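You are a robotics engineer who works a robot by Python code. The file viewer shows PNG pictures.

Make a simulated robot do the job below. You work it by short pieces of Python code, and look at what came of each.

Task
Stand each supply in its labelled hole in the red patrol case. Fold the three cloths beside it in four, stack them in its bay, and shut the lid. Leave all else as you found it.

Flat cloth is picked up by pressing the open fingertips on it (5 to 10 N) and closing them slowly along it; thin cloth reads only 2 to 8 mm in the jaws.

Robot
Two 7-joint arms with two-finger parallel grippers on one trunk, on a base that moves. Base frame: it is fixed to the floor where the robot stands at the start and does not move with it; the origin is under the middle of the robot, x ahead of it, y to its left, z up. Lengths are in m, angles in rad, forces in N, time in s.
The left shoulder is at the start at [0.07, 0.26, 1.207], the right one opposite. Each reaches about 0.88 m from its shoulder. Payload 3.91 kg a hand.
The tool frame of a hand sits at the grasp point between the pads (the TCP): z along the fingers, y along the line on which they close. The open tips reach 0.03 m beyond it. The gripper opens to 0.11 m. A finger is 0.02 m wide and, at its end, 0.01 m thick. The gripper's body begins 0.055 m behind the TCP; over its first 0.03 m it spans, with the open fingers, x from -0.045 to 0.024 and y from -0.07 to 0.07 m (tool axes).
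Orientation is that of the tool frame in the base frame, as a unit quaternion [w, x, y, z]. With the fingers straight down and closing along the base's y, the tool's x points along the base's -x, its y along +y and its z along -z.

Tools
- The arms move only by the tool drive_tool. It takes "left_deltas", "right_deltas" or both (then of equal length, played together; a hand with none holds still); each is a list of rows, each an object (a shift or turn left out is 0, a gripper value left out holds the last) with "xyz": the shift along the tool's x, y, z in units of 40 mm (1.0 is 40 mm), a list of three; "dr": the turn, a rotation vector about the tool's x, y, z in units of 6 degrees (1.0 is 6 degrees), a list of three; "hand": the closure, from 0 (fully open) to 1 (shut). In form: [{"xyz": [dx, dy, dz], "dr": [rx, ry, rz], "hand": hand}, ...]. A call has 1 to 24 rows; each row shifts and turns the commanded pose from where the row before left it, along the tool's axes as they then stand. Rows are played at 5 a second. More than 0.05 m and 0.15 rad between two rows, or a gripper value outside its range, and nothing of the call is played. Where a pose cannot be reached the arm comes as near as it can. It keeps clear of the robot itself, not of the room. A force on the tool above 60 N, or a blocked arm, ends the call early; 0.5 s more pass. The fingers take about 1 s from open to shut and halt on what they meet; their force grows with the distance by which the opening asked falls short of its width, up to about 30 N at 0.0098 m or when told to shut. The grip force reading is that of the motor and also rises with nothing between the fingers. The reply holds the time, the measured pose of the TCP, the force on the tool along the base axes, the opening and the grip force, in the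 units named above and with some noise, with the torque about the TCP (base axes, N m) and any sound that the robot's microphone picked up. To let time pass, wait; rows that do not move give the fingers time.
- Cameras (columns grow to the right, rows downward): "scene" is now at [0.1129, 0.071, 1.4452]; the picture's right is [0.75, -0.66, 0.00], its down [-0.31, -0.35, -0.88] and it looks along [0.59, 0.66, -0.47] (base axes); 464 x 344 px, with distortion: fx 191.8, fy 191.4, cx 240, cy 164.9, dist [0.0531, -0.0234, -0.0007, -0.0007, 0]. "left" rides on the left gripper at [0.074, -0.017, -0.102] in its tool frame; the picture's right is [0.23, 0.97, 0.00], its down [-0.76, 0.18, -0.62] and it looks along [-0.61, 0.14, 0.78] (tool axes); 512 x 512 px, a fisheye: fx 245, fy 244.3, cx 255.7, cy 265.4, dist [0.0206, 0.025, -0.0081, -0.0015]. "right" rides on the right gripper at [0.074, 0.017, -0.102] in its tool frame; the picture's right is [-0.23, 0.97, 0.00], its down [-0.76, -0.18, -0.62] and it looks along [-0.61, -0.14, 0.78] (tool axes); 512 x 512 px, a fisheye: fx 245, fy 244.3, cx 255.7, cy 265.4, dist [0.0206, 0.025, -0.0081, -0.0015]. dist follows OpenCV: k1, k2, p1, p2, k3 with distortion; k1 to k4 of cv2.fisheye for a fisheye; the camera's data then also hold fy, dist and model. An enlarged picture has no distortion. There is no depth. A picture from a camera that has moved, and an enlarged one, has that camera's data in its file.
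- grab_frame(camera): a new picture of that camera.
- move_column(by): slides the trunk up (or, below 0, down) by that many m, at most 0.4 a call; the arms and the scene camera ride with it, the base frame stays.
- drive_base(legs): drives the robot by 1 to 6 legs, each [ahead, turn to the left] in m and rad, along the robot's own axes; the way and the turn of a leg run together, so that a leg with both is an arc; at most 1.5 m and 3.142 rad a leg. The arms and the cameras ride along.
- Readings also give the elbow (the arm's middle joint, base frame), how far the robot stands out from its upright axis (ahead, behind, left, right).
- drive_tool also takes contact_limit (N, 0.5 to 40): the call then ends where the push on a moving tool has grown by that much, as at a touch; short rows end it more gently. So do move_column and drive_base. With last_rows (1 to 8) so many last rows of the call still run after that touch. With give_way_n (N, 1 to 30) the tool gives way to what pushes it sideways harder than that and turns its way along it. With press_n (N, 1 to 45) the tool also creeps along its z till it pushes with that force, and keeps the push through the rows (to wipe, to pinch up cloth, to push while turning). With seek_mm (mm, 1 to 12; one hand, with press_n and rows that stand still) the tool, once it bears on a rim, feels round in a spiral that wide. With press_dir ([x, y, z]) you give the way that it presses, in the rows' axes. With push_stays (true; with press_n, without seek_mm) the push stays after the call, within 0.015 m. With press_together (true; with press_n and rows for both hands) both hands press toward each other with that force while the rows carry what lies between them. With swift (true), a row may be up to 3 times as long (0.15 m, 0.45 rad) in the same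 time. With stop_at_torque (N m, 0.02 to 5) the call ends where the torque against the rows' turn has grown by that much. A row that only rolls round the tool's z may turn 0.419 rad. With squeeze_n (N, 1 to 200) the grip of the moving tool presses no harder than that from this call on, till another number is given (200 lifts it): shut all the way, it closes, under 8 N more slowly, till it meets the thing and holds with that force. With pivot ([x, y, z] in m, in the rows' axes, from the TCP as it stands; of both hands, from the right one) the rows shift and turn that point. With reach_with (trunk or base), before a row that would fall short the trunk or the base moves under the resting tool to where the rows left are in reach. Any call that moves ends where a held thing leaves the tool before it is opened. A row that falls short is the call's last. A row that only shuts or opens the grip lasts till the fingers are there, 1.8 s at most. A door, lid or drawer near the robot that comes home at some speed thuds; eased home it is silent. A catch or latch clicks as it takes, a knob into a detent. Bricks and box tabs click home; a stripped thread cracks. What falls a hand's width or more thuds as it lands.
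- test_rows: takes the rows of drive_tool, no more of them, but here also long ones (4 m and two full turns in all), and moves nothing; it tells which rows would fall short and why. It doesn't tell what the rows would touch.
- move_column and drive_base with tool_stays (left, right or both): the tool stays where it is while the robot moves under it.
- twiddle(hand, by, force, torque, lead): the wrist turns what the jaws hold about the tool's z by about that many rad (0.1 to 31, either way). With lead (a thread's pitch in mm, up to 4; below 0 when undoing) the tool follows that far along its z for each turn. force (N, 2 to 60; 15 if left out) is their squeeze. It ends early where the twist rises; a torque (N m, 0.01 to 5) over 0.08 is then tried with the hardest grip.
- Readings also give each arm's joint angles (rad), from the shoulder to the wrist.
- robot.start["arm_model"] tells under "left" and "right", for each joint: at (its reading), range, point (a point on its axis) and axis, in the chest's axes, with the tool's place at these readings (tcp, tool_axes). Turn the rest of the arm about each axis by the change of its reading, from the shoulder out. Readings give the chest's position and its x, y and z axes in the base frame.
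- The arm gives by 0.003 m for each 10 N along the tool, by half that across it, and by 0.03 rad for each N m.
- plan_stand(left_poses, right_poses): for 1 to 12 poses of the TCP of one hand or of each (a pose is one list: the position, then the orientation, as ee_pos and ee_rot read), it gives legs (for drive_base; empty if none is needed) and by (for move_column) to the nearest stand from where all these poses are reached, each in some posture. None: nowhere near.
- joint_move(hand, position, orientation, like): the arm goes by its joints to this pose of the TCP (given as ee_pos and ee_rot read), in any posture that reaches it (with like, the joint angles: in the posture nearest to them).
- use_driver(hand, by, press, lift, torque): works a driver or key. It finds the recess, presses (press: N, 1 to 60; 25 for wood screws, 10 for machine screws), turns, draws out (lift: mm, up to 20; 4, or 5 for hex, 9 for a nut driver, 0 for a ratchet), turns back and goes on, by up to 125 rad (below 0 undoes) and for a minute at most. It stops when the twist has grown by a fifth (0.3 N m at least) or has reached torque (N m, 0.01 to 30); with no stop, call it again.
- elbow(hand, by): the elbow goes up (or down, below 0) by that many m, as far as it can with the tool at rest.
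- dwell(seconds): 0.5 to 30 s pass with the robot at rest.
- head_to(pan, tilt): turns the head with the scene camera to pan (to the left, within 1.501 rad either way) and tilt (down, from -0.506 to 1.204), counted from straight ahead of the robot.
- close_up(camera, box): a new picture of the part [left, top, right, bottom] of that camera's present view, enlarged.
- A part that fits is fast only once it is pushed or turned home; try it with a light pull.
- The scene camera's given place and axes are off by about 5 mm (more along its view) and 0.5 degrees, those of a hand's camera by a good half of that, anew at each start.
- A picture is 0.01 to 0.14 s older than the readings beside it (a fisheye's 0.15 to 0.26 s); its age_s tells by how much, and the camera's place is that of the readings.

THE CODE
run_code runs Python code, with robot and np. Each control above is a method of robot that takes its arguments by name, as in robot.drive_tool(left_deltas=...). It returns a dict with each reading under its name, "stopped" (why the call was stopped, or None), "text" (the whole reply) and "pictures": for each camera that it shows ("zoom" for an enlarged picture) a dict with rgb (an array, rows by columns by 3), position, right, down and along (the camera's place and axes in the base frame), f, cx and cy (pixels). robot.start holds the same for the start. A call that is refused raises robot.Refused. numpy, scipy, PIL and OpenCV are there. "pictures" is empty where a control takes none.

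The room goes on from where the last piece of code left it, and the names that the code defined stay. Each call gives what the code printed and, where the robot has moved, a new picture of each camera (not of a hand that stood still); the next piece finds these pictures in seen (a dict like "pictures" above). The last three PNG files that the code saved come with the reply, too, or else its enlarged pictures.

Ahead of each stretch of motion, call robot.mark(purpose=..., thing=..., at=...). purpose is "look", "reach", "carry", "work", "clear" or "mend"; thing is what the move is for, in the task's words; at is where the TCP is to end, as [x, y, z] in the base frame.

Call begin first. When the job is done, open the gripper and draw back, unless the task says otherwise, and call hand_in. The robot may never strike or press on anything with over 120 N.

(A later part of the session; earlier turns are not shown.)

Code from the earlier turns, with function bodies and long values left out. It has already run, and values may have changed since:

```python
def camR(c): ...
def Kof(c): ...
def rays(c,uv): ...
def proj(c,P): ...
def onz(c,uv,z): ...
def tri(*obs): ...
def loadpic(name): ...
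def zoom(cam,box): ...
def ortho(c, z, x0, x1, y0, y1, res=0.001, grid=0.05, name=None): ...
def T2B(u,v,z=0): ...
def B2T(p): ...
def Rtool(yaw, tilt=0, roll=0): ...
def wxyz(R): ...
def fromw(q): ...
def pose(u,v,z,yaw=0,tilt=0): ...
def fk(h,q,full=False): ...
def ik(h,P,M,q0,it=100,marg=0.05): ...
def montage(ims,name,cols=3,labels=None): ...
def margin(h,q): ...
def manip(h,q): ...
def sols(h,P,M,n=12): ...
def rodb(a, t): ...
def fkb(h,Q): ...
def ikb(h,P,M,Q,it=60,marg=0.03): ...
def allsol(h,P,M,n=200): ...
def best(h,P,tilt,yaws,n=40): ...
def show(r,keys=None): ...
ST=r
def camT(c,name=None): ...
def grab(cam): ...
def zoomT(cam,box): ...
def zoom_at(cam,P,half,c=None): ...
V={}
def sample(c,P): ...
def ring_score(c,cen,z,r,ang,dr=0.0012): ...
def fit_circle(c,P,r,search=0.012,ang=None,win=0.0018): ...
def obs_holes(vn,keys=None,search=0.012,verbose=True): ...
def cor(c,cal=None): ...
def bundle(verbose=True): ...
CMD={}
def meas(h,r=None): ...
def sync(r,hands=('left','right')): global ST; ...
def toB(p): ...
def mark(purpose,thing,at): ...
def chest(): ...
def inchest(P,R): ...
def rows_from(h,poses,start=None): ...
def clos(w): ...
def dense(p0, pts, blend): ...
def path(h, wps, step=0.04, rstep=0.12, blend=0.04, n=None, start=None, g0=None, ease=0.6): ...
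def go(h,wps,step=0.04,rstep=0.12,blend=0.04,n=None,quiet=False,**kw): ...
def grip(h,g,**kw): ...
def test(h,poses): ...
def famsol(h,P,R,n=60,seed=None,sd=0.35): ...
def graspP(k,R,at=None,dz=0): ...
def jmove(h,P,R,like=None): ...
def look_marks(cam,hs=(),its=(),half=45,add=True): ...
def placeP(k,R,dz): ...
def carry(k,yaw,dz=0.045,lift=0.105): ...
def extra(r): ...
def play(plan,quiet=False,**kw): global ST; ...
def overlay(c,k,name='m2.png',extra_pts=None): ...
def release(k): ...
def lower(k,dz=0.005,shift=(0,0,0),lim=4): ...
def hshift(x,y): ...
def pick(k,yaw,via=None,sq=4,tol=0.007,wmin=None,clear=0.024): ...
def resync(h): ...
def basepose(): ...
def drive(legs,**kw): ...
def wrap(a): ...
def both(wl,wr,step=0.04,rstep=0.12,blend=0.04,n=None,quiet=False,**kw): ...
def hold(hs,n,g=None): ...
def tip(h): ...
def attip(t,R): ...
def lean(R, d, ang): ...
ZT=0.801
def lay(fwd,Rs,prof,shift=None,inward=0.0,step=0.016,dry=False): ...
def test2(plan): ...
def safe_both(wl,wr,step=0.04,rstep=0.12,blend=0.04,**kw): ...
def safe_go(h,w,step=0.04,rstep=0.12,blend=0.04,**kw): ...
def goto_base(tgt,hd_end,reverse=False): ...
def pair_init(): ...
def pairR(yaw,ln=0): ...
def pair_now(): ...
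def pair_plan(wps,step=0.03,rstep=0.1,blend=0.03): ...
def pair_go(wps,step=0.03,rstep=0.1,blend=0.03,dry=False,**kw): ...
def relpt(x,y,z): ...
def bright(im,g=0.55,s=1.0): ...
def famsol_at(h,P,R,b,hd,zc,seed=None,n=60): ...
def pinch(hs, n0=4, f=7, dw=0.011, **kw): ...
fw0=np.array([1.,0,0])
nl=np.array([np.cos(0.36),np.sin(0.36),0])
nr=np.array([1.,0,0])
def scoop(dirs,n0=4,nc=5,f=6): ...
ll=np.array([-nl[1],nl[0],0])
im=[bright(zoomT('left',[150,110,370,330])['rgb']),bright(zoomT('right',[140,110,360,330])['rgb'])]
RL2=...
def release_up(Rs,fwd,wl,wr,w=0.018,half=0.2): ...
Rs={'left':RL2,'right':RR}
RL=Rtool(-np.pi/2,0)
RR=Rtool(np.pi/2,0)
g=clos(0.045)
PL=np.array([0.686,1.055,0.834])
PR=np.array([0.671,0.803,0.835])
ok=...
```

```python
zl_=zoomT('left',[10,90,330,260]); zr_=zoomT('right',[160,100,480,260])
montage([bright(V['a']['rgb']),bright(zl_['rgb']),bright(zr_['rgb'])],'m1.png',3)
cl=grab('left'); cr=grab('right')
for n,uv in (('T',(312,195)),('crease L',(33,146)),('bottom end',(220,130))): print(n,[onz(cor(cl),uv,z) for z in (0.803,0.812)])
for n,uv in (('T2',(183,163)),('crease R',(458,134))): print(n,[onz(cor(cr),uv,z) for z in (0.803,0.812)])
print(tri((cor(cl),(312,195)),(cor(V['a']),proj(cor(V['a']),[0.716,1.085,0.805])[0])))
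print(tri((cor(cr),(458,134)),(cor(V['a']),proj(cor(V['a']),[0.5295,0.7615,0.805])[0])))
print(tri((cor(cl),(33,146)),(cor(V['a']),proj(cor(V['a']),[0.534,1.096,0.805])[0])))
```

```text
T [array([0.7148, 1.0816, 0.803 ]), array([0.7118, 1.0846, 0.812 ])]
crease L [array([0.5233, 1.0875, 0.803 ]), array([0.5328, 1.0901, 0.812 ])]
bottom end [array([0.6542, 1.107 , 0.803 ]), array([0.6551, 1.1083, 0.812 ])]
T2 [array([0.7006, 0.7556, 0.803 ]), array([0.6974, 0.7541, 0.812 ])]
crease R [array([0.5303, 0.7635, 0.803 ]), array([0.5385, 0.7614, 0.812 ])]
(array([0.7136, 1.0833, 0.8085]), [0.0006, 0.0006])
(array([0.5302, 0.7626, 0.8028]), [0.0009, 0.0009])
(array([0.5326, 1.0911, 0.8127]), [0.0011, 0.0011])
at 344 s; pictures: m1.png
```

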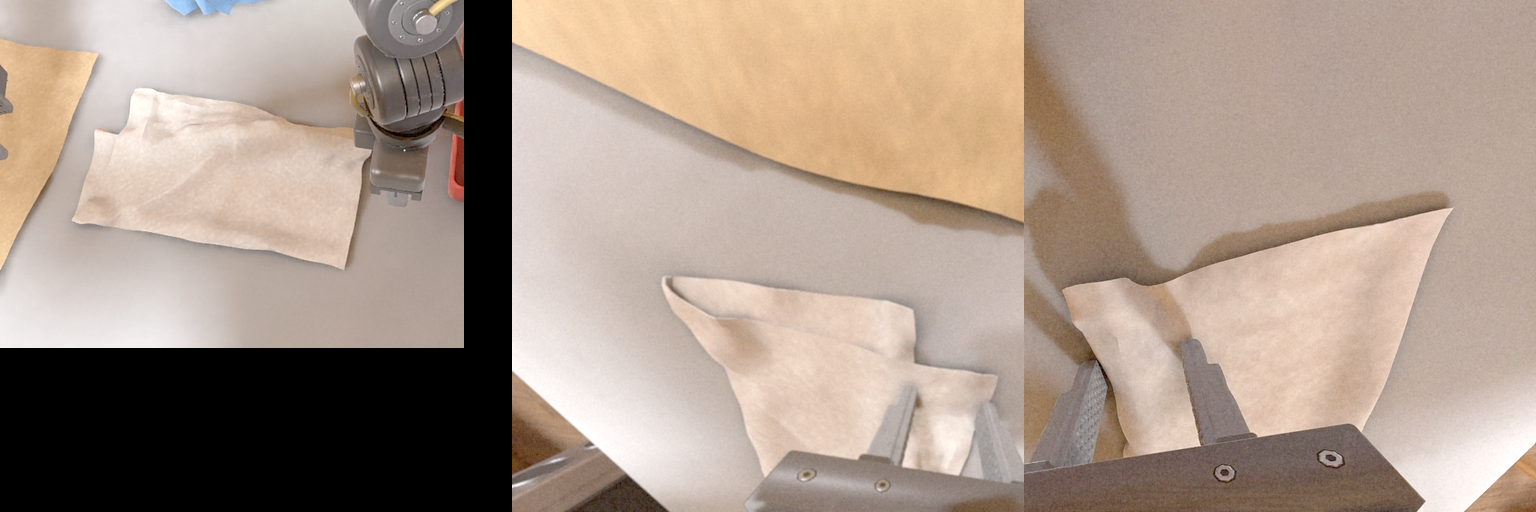

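```python
print(onz(cor(cr),[(205,217),(222,250)],0.812),onz(cor(cl),[(305,215),(288,250)],0.807))
PL2=np.array([0.707,1.058,0.834]); PR2=np.array([0.695,0.795,0.835])
both([(PL+[0,0,0.025],RL),(PL2+[0,0,0.025],RL),(PL2,RL)],[(PR+[0,0,0.028],RR),(PR2+[0,0,0.028],RR),(PR2,RR)],step=0.012,blend=0.012,quiet=True)
im=[bright(zoomT('left',[150,110,370,330])['rgb']),bright(zoomT('right',[140,110,360,330])['rgb'])]
scoop({'left':-fw0,'right':-fw0},nc=6)
play(hold(['left','right'],2,1.0))
im+=[bright(zoomT('left',[150,110,370,330])['rgb']),bright(zoomT('right',[140,110,360,330])['rgb'])]
montage(im,'m1.png',2)
```

```text
[[0.6965 0.7881 0.812 ]
 [0.6939 0.8129 0.812 ]] [[0.7137 1.0692 0.807 ]
 [0.7114 1.0416 0.807 ]]
left at [0.6886 1.0576 0.8313] err [ 2.3 -0.4 -2.7] 0.007 F [ 0.3 -0.3  6.8] open 0.0021 30.0 q [ 1.17  0.09 -2.2   0.69 -0.83  0.19  0.44]
right at [0.6744 0.7951 0.8311] err [ 0.4  0.1 -3.9] 0.002 F [ 0.6 -0.2  5.5] open 0.0021 29.8 q [ 1.14 -0.05 -2.09  1.05 -0.94 -0.14  1.52]
left at [0.6886 1.0576 0.8313] err [0. 0. 0.] 0.0 F [ 0.7 -0.3  5.9] open 0.0021 30.3 q [ 1.17  0.09 -2.2   0.69 -0.83  0.19  0.44]
right at [0.6743 0.7952 0.8311] err [-0.1  0.   0. ] 0.003 F [ 0.5 -0.3  4.8] open 0.0021 29.7 q [ 1.14 -0.05 -2.09  1.05 -0.94 -0.14  1.52]
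at 350 s; pictures: scene, right, left, m1.png
```

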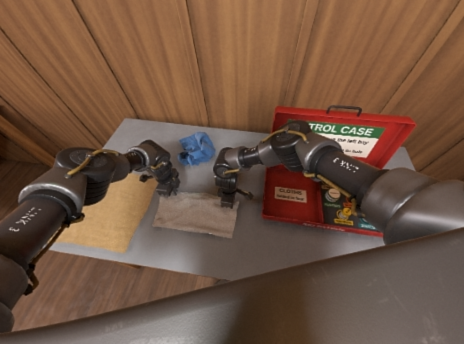

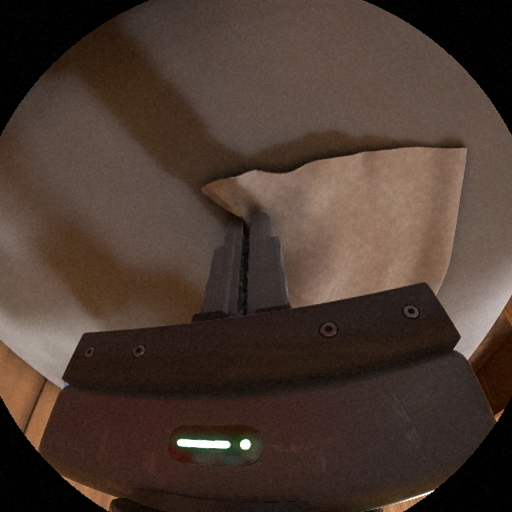

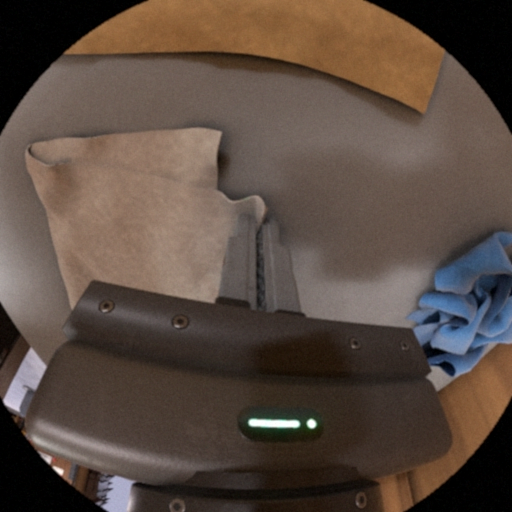

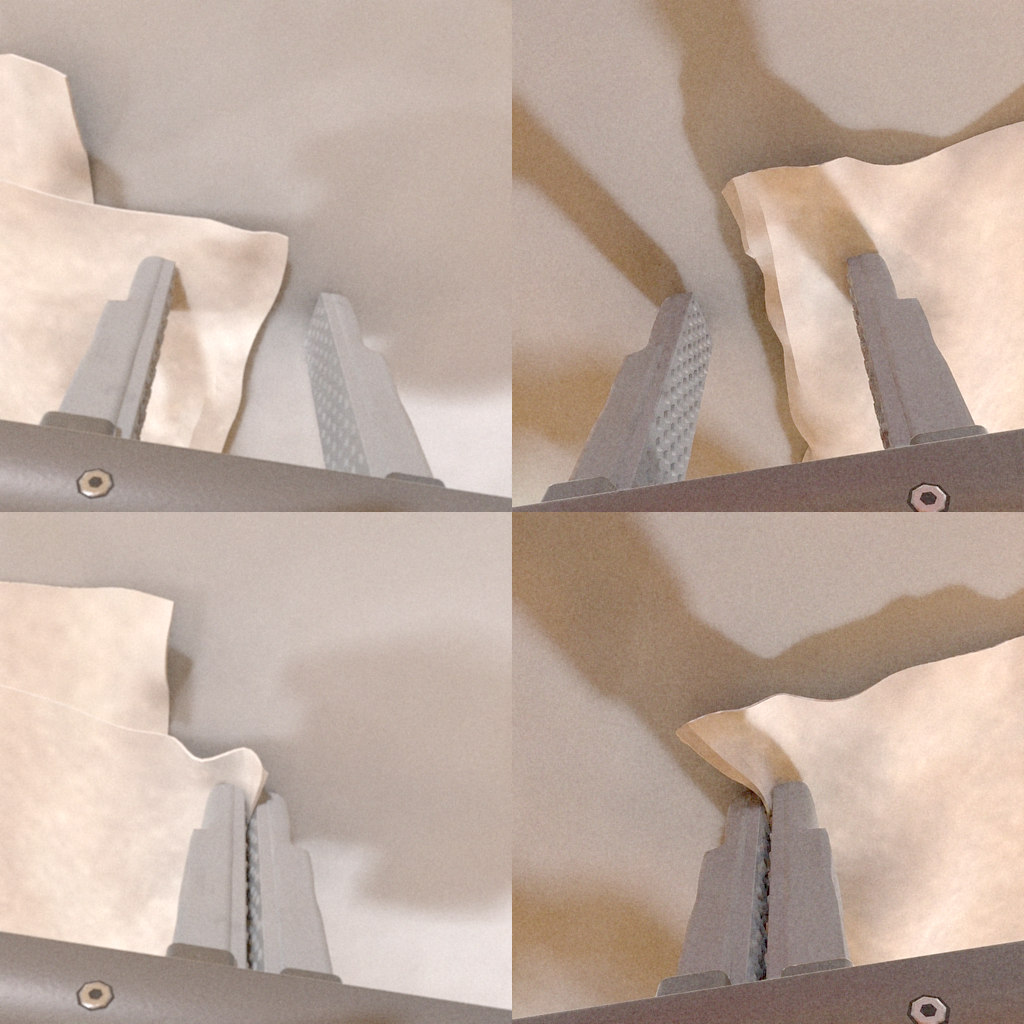

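```python
for h,R in (('left',RL),('right',RR)): CMD[h]=(meas(h)[0]-[0,0,0.002],R)
pl,pr=CMD['left'][0],CMD['right'][0]; dist=np.linalg.norm(pl-pr)+0.008; vm=0.905
WL=[(pl+[-0.01,0,0.05],RL),(np.array([0.675,pl[1]-0.005,1.0]),RL),(np.array([0.75,vm+dist/2,1.13]),lean(RL,fw0,0.1)),(np.array([0.81,vm+dist/2,1.17]),lean(RL,fw0,0.15))]
WR=[(pr+[-0.01,0,0.05],RR),(np.array([0.668,pr[1]-0.01,1.0]),RR),(np.array([0.75,vm-dist/2,1.13]),lean(RR,fw0,0.1)),(np.array([0.81,vm-dist/2,1.17]),lean(RR,fw0,0.15))]
mark('mend','white cloth',WR[-1][0])
safe_both(WL,WR,step=0.024,blend=0.04)
z=zoom_at('scene',[0.81,0.905,0.98],75)
```

```text
left at [0.8077 1.0405 1.1689] err [-2.3  0.1 -1.1] 0.008 F [-0.1 -0.5 -1.3] open 0.0021 29.6 q [ 1.75  0.11 -2.    0.93 -1.21  0.31  0.51]
right at [0.8095 0.7696 1.1698] err [-0.5  0.  -0.2] 0.004 F [-0.6 -0.5  0.3] open 0.0021 30.0 q [ 1.83  0.17 -1.97  1.46 -1.26  0.14  1.65]
at 354 s; pictures: scene, right, left, 509_zoom.png
```

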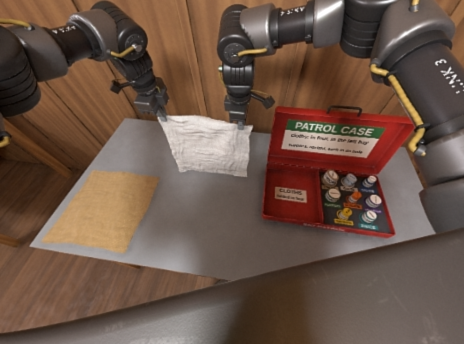

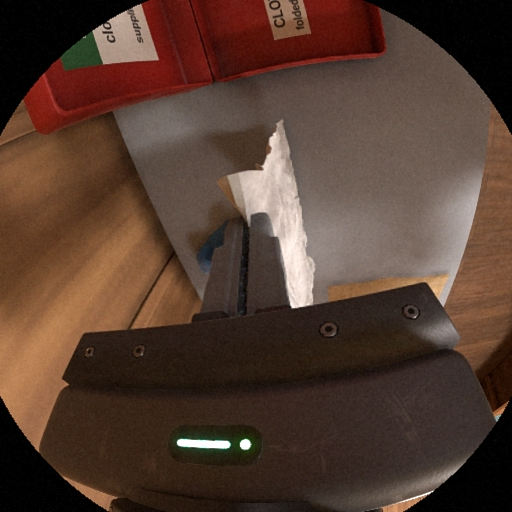

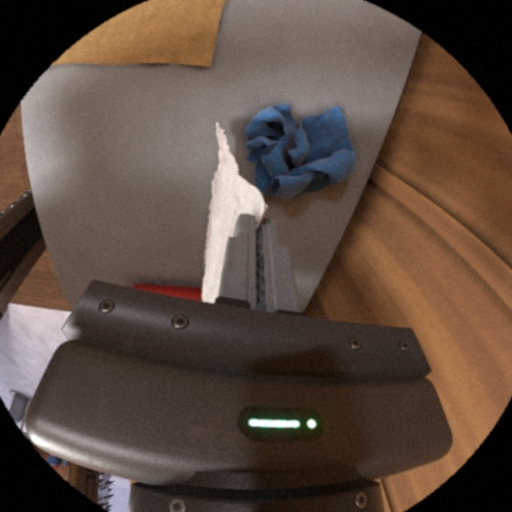

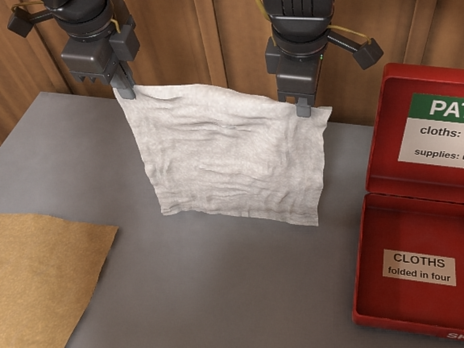

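```python
resync('left'); resync('right')
print(tip('left'),tip('right'))
mark('work','white cloth',[0.68,0.77,0.84])
Rs={'left':RL,'right':RR}
ok=lay(fw0,Rs,((-0.04,1.108,0.15),(-0.15,1.068,0.1),(-0.24,0.99,0.05),(-0.312,0.927,0.0)),step=0.02)
V['a']=zoom_at('scene',[0.64,0.905,0.81],50); V['c']=zoom_at('right',[0.68,0.76,0.81],90); V['b']=zoom_at('left',[0.68,1.05,0.81],90)
montage([ortho(cor(V[k]),ZT+0.002,0.55,0.78,0.70,1.12,res=0.0005) for k in 'abc'],'m1.png',1)
```

```text
[0.8122 1.0405 1.1392] [0.814  0.7696 1.1401]
every row is in reach
left at [0.5006 1.0402 0.9571] err [ 0.4 -0.3  0.1] 0.006 F [-0.2 -0.4 -0.5] open 0.0021 29.9 q [ 1.4   0.61 -2.08  1.98 -1.05 -0.36  0.94]
right at [0.5018 0.7695 0.9571] err [-0.2 -0.1  0.1] 0.005 F [-0.8  0.1  0.3] open 0.0021 30.2 q [ 1.36 -0.14 -2.1   1.91 -1.17 -0.36  2.4 ]
at 359 s; pictures: scene, right, left, m1.png
```

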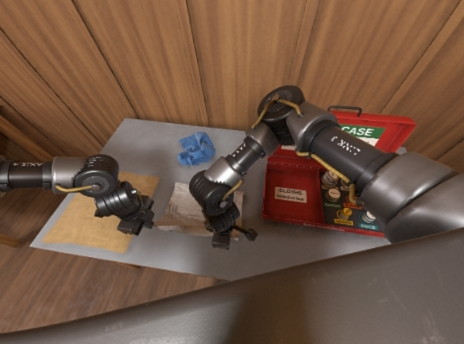

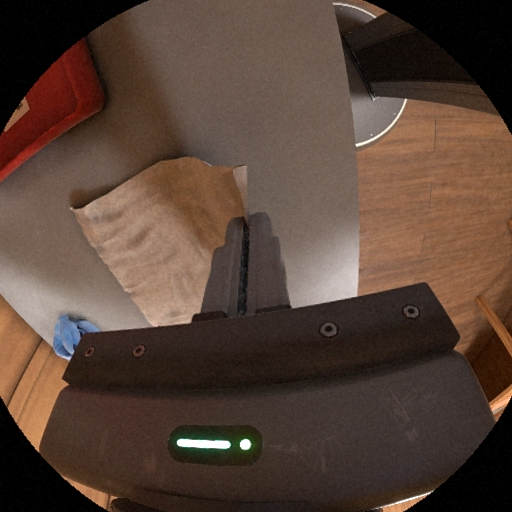

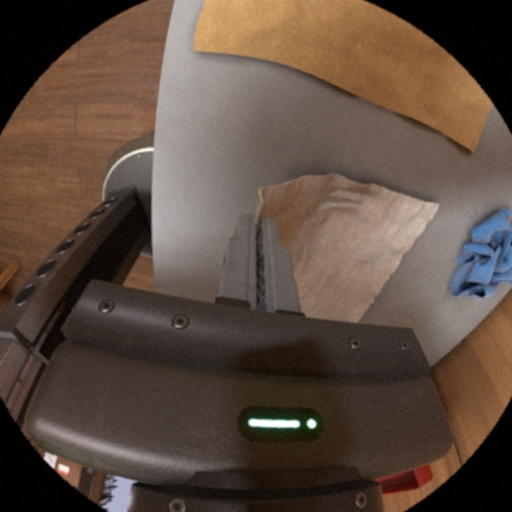

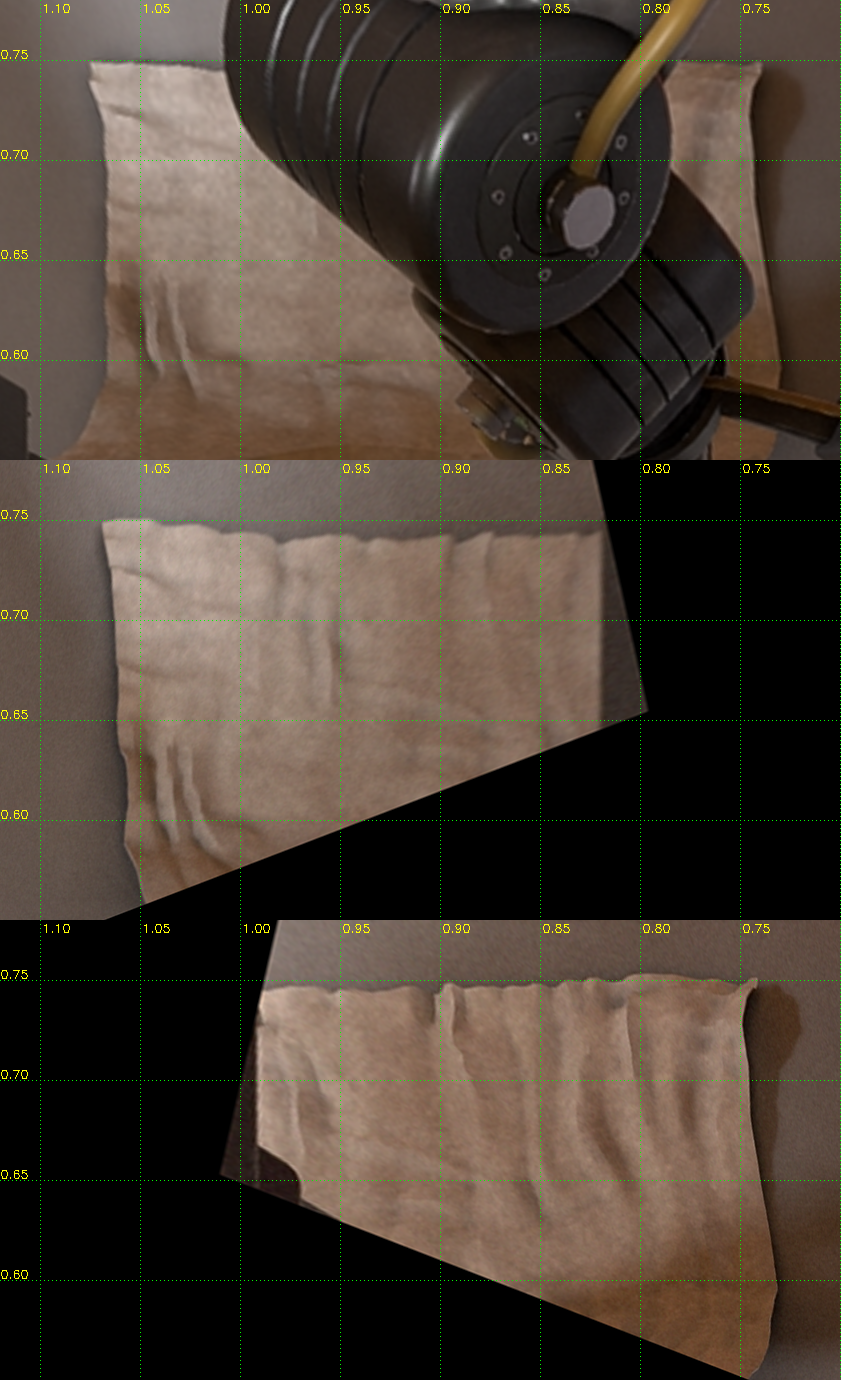

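```python
ok=lay(fw0,Rs,((0.06,0.93,0.0),(0.16,0.89,0.0),(0.228,0.811,-0.03)),shift=[0,0.005,0],step=0.018)
V['a']=zoom_at('scene',[0.66,0.905,0.81],50)
montage([bright(zoomT('left',[60,100,340,300])['rgb']),bright(zoomT('right',[170,100,450,300])['rgb'])],'m2.png',2)
ortho(cor(V['a']),ZT+0.004,0.52,0.78,0.70,1.12,res=0.0005,name='m1.png');
```

```text
left hand would fall short: row 17 (row 17: joint 3 at its end (1 is at the shoulder); short by 0.005 m and 0.0 rad; another posture of the arm reaches the last pose; with reach_with the robot looks for a place from which the rows are in reach)
at 359 s; pictures: scene, m2.png, m1.png
```

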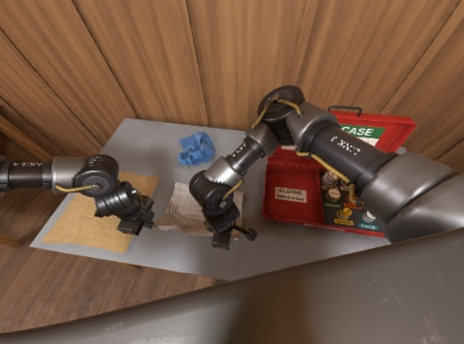

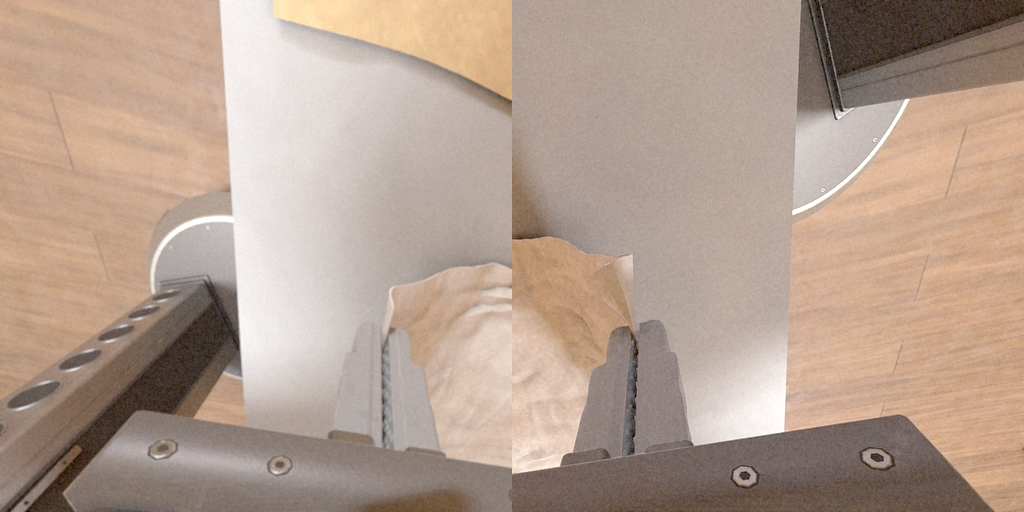

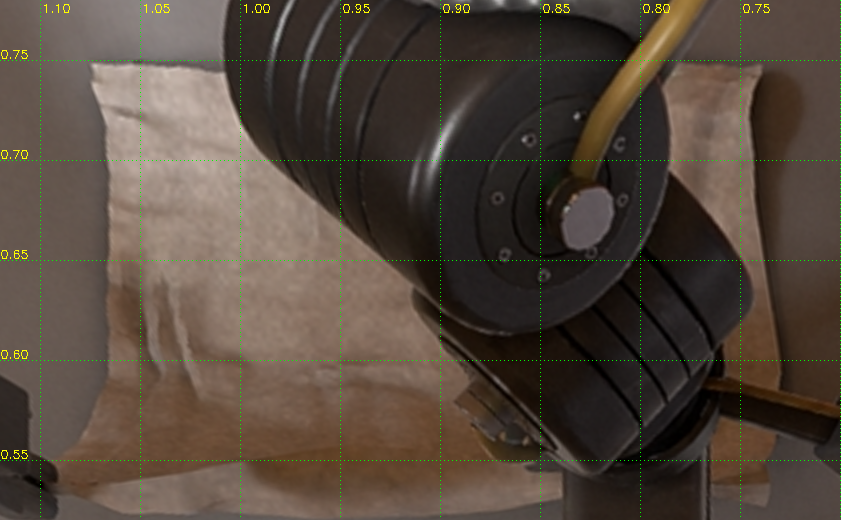

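```python
ok=lay(fw0,Rs,((0.06,0.93,0.02),(0.16,0.89,0.06),(0.228,0.811,0.08)),shift=[0,0.005,0],step=0.018)
V['a']=zoom_at('scene',[0.66,0.905,0.81],50)
montage([bright(zoomT('left',[60,100,340,300])['rgb']),bright(zoomT('right',[170,100,450,300])['rgb'])],'m2.png',2)
ortho(cor(V['a']),ZT+0.004,0.52,0.78,0.70,1.12,res=0.0005,name='m1.png');
```

```text
every row is in reach
left at [0.7259 1.046  0.8403] err [ 0.   0.5 -0.6] 0.003 F [ 0.1 -0.4 -0.7] open 0.0021 30.1 q [ 1.16  0.03 -2.15  0.56 -0.81  0.19  0.39]
right at [0.728  0.7748 0.8409] err [ 0.5  0.2 -0. ] 0.004 F [-0.9 -0.3  0.3] open 0.0021 29.9 q [ 1.19  0.   -2.14  1.04 -0.89 -0.15  1.49]
at 363 s; pictures: scene, right, left, m2.png, m1.png
```

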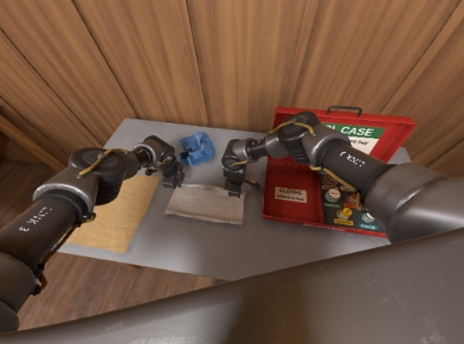

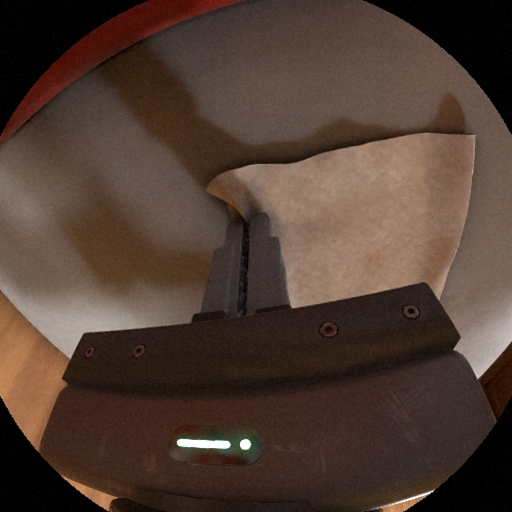

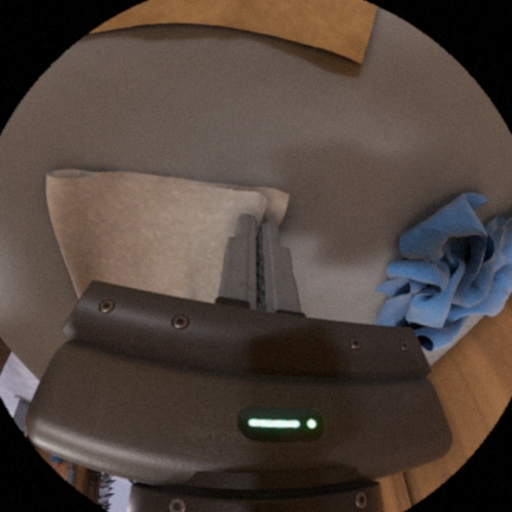

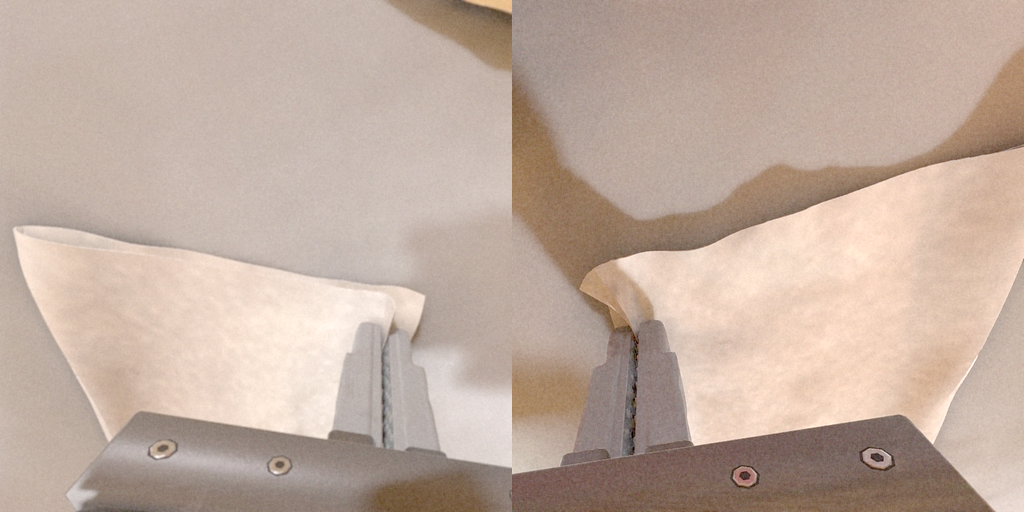

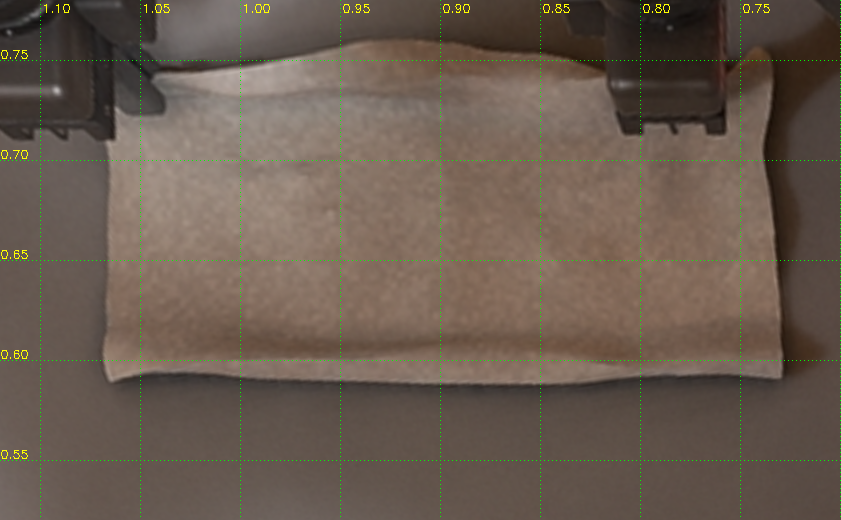

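```python
mark('clear','white cloth',[0.66,0.72,0.96])
play(hold(['left','right'],1,clos(0.024)),quiet=True)
pl,pr=CMD['left'][0],CMD['right'][0]
safe_both([(pl+[0.003,0,0.045],None),(np.array([0.58,1.04,0.96]),Rtool(-1.0,0.05),clos(0.07))],[(pr+[0.003,0,0.045],None),(np.array([0.66,0.70,0.96]),Rtool(2.0,0.05),clos(0.07))],step=0.03,blend=0.025)
V['c']=zoom_at('right',[0.68,0.85,0.81],110); V['b']=zoom_at('left',[0.68,0.95,0.81],110)
mark('reach','white cloth',[0.72,0.9,0.834])
drive([[0.08,0.14]]); sync(robot.dwell(seconds=0.5))
V['a']=zoom_at('scene',[0.66,0.905,0.81],50)
montage([ortho(cor(V[k]),ZT+0.004,0.55,0.78,0.70,1.12,res=0.0005) for k in 'abc'],'m1.png',1)
```

```text
left at [0.5805 1.0403 0.9608] err [0.5 0.3 0.8] 0.004 F [-0.2 -0.3 -0.6] open 0.0695 0.0 q [ 1.32  0.56 -1.85  1.71 -1.13 -0.26  1.33]
right at [0.6599 0.6988 0.9607] err [-0.1 -1.2  0.7] 0.002 F [-0.6 -0.5  0. ] open 0.0699 0.0 q [ 1.44  0.29 -2.1   1.82 -1.   -0.25  1.42]
base (array([0.2892, 0.6996]), np.float64(0.5006498382705383)) None []
at 368 s; pictures: scene, right, left, m1.png
```

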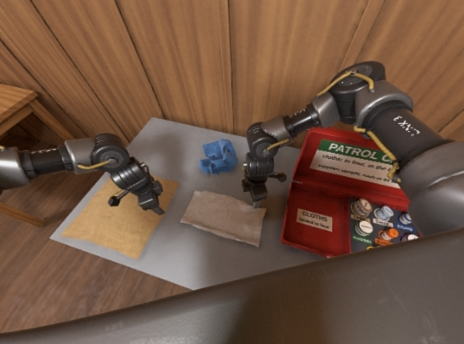

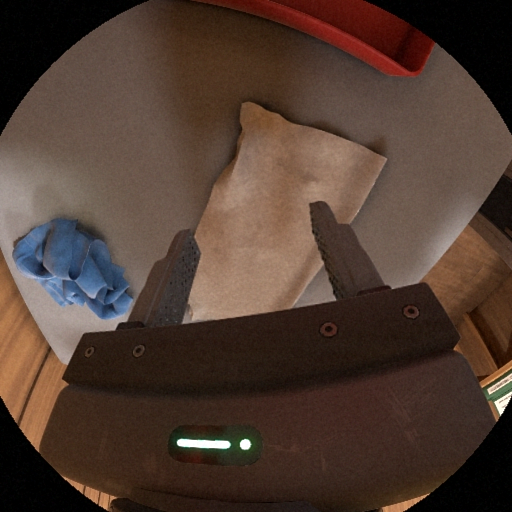

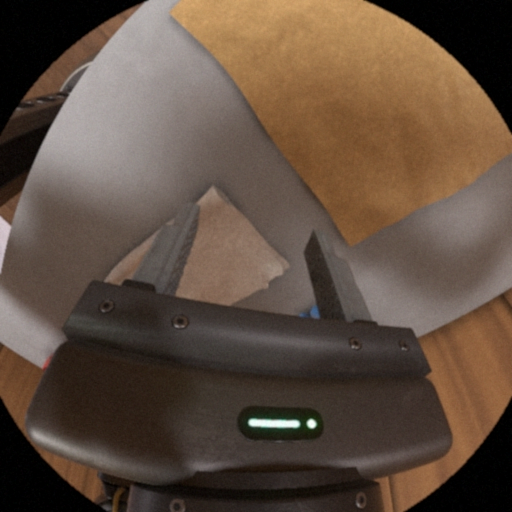

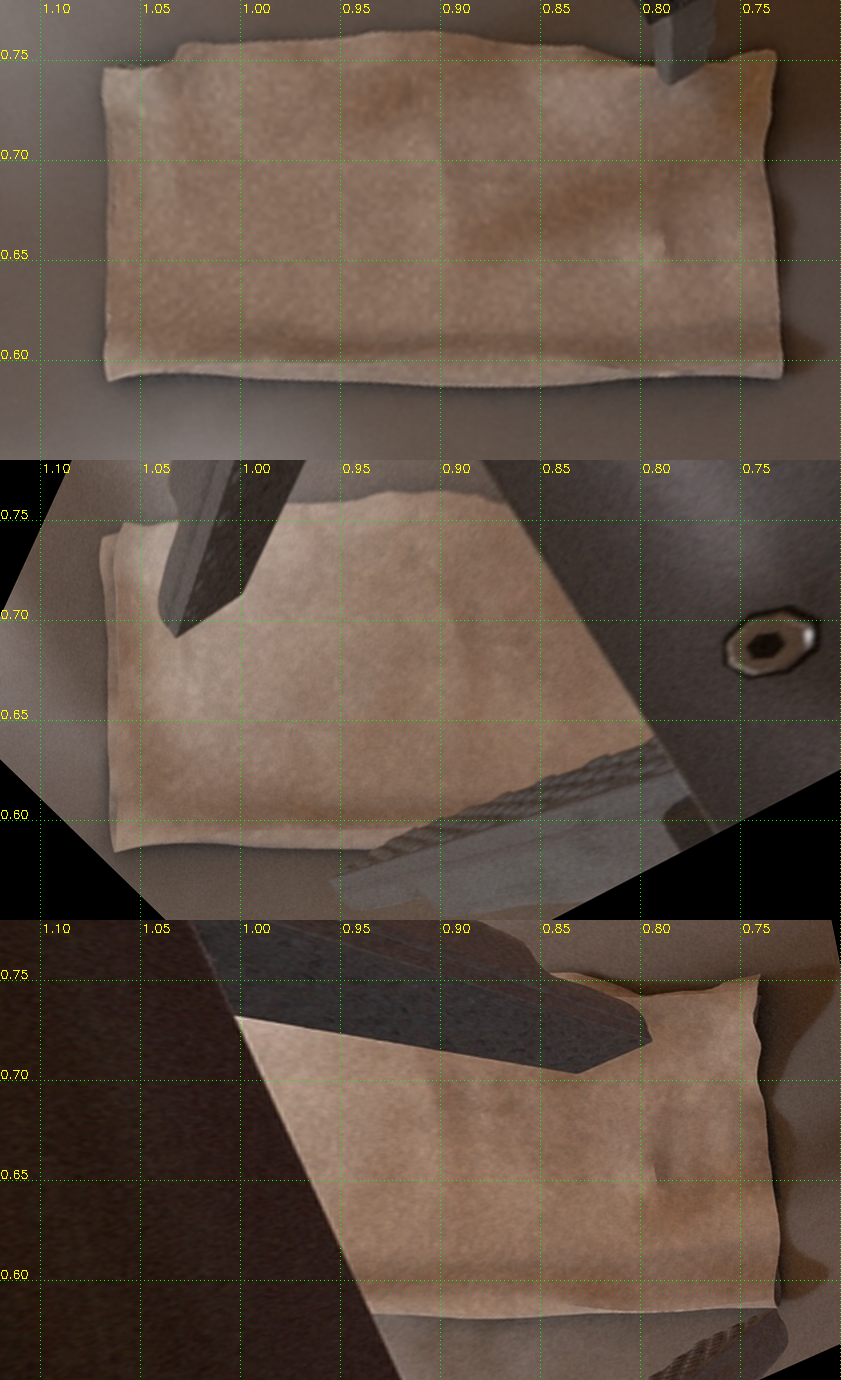

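```python
def fold2_reach(tn,tf,T2=0.17,w=0.078,via_l=[],via_r=[]):
    d=tf-tn; y2=np.arctan2(d[1],d[0])
    R2={'left':Rtool(y2,T2),'right':Rtool(y2+np.pi,T2)}; TP={'left':tn,'right':tf}; g=clos(w)
    W={h:[(attip(TP[h]+[0,0,0.07],R2[h]),R2[h],g),(attip(TP[h],R2[h]),R2[h],g)] for h in TP}
    return safe_both(via_l+W['left'],via_r+W['right'],step=0.03,blend=0.03),R2
ok,R2=fold2_reach(np.array([0.610,0.899,0.805]),np.array([0.713,0.901,0.805]))
if ok:
    mark('work','white cloth',CMD['right'][0])
    pinch(['left','right'],n0=6,f=8,dw=0.009)
    print(ST['time_s'])
    V['a']=zoom_at('scene',[0.66,0.9,0.81],50)
    ortho(cor(V['a']),ZT+0.004,0.55,0.78,0.70,1.12,res=0.0005,name='m1.png')
    montage([bright(zoomT('right',[170,130,330,290])['rgb']),bright(zoomT('left',[180,130,340,290])['rgb'])],'m2.png',2)
```

```text
left at [0.6035 0.8977 0.8356] err [-1.5 -1.2  1. ] 0.001 F [ 0.2 -0.4 -0.3] open 0.0754 0.1 q [ 0.94  0.11 -1.86  1.52 -1.03 -0.73  2.38]
right at [0.7168 0.9    0.8356] err [-1.3 -1.1  1. ] 0.001 F [-0.5 -0.5 -0.6] open 0.0788 0.1 q [ 1.18 -0.09 -2.2   0.96 -0.86  0.16  0.09]
left at [0.605  0.8972 0.8332] err [ 0.  -1.7 -1.4] 0.008 F [ 0.8 -0.4  7.6] open 0.0087 23.4 q [ 0.94  0.11 -1.86  1.5  -1.01 -0.74  2.36]
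right at [0.715  0.9002 0.8328] err [-3.1 -0.9 -1.8] 0.007 F [-1.3  0.3  6.8] open 0.0104 27.7 q [ 1.18 -0.1  -2.2   0.95 -0.86  0.15  0.08]
382.3
at 382 s; pictures: scene, right, left, m1.png, m2.png
```

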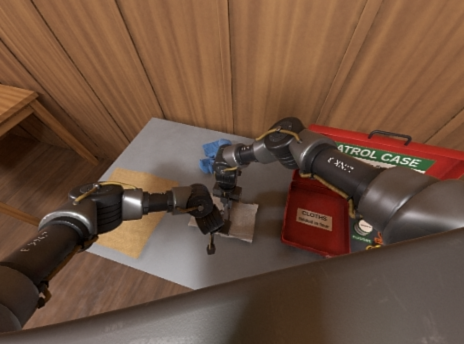

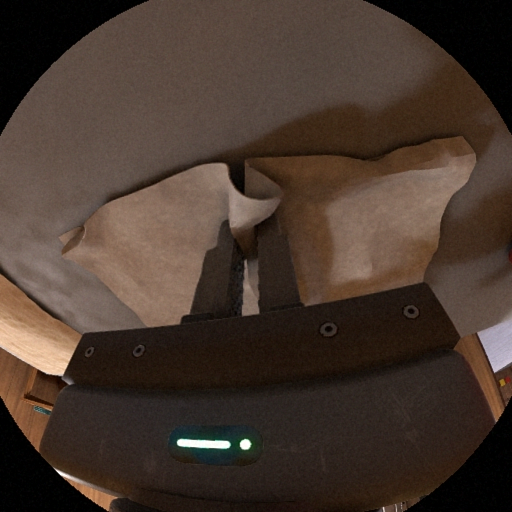

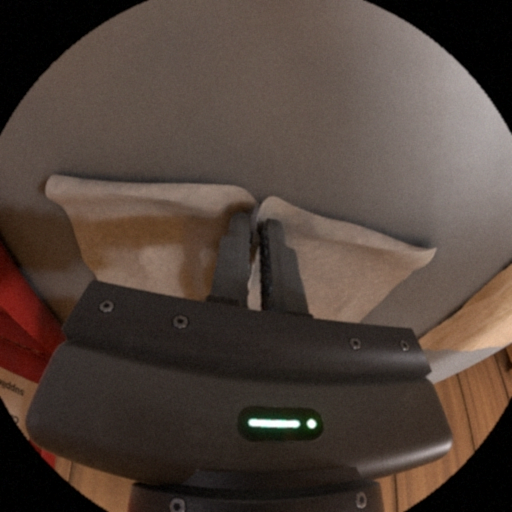

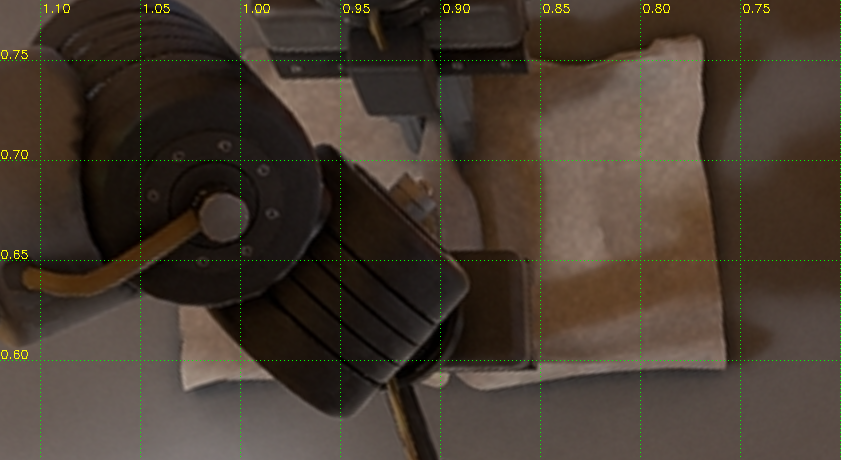

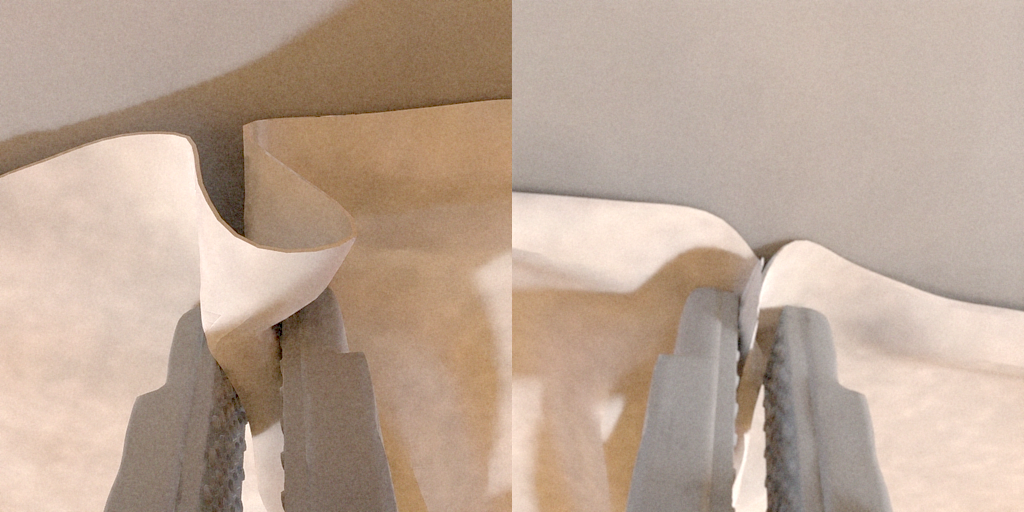

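```python
for h in R2: CMD[h]=(meas(h)[0]-[0,0,0.002],R2[h])
mark('carry','white cloth',[0.68,0.48,0.845])
safe_both([(CMD['left'][0]+[0,0,0.09],None)],[(CMD['right'][0]+[0,0,0.09],None)],step=0.018)
montage([bright(zoomT('right',[130,110,380,300])['rgb']),bright(zoomT('left',[130,110,380,300])['rgb']),bright(zoom_at('scene',[0.66,0.9,0.85],40)['rgb'])],'m2.png',3)
```

```text
left at [0.6044 0.8985 0.9191] err [-0.5  1.3 -2.1] 0.005 F [-0.  -0.1 -0.7] open 0.003 6.6 q [ 1.1   0.09 -1.83  1.76 -1.28 -0.68  2.72]
right at [0.7156 0.8995 0.9192] err [ 0.7 -0.7 -1.6] 0.005 F [-0.6 -0.2 -0.4] open 0.0103 27.5 q [ 1.35  0.   -2.09  1.28 -0.98  0.09  0.22]
at 384 s; pictures: scene, right, left, m2.png
```

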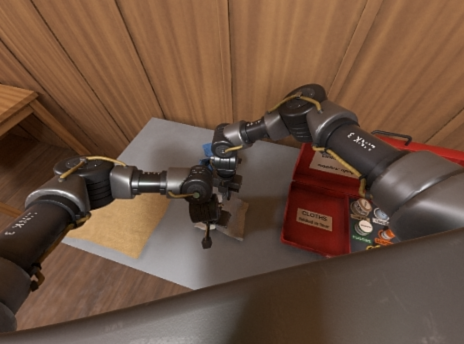

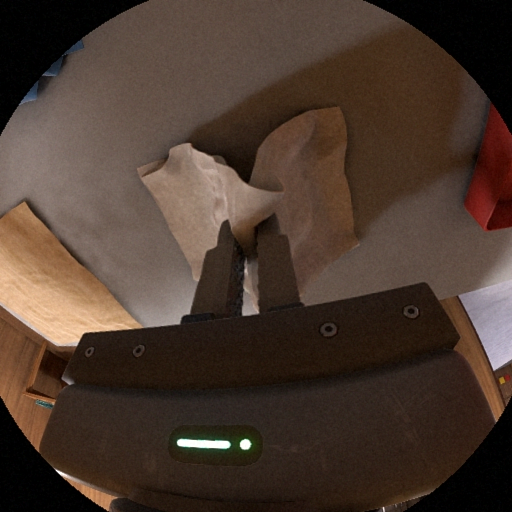

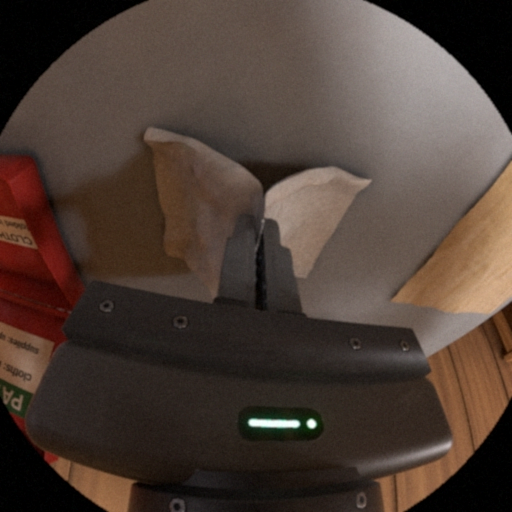

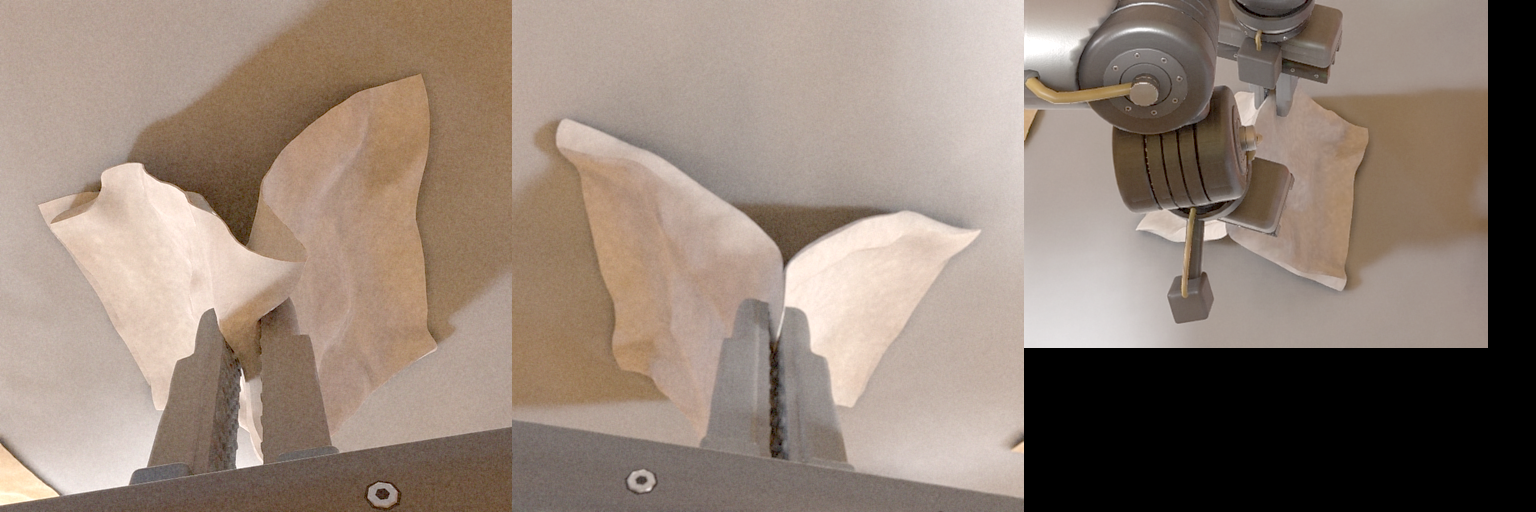

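```python
def to_bay(hd_end=-0.3):
    resync('left'); resync('right')
    c,yaw=pair_init(); b,hd=basepose()
    ok=pair_go([(np.r_[c[:2]+[0.01,0],0.965],pairR(yaw-0.2)),(relpt(0.47,-0.01,1.015),pairR(hd-hd_end))],step=0.025,rstep=0.09)
    if ok:
        drive([[0,hd_end-hd]]); sync(robot.dwell(seconds=0.5))
        print(pair_now()[0],pair_now()[1].as_euler('zyx'))
    return ok
to_bay()
c=pair_now()[0]
V['a']=zoom_at('scene',c-[0,0,0.07],45)
montage([bright(V['a']['rgb']),bright(zoomT('right',[170,110,330,270])['rgb']),bright(zoomT('left',[180,100,340,260])['rgb'])],'m2.png',3)
```

```text
left at [0.6625 0.9525 1.0458] err [ 0.4 -0.8  1.3] 0.005 F [ 0.2 -0.5 -0.6] open 0.003 6.9 q [ 1.48  0.22 -1.82  1.84 -1.17 -0.21  1.89]
right at [0.7418 0.8764 1.0451] err [-0.3  0.4  0.5] 0.003 F [-0.7 -0.1 -0.4] open 0.0103 26.9 q [ 1.5   0.25 -1.83  1.67 -1.15 -0.02  1.1 ]
base (array([0.2853, 0.6974]), np.float64(-0.31351612774257165)) None []
[0.7297 0.544  1.0153] [-0.0144 -0.003  -0.0017]
at 391 s; pictures: scene, right, left, m2.png
```

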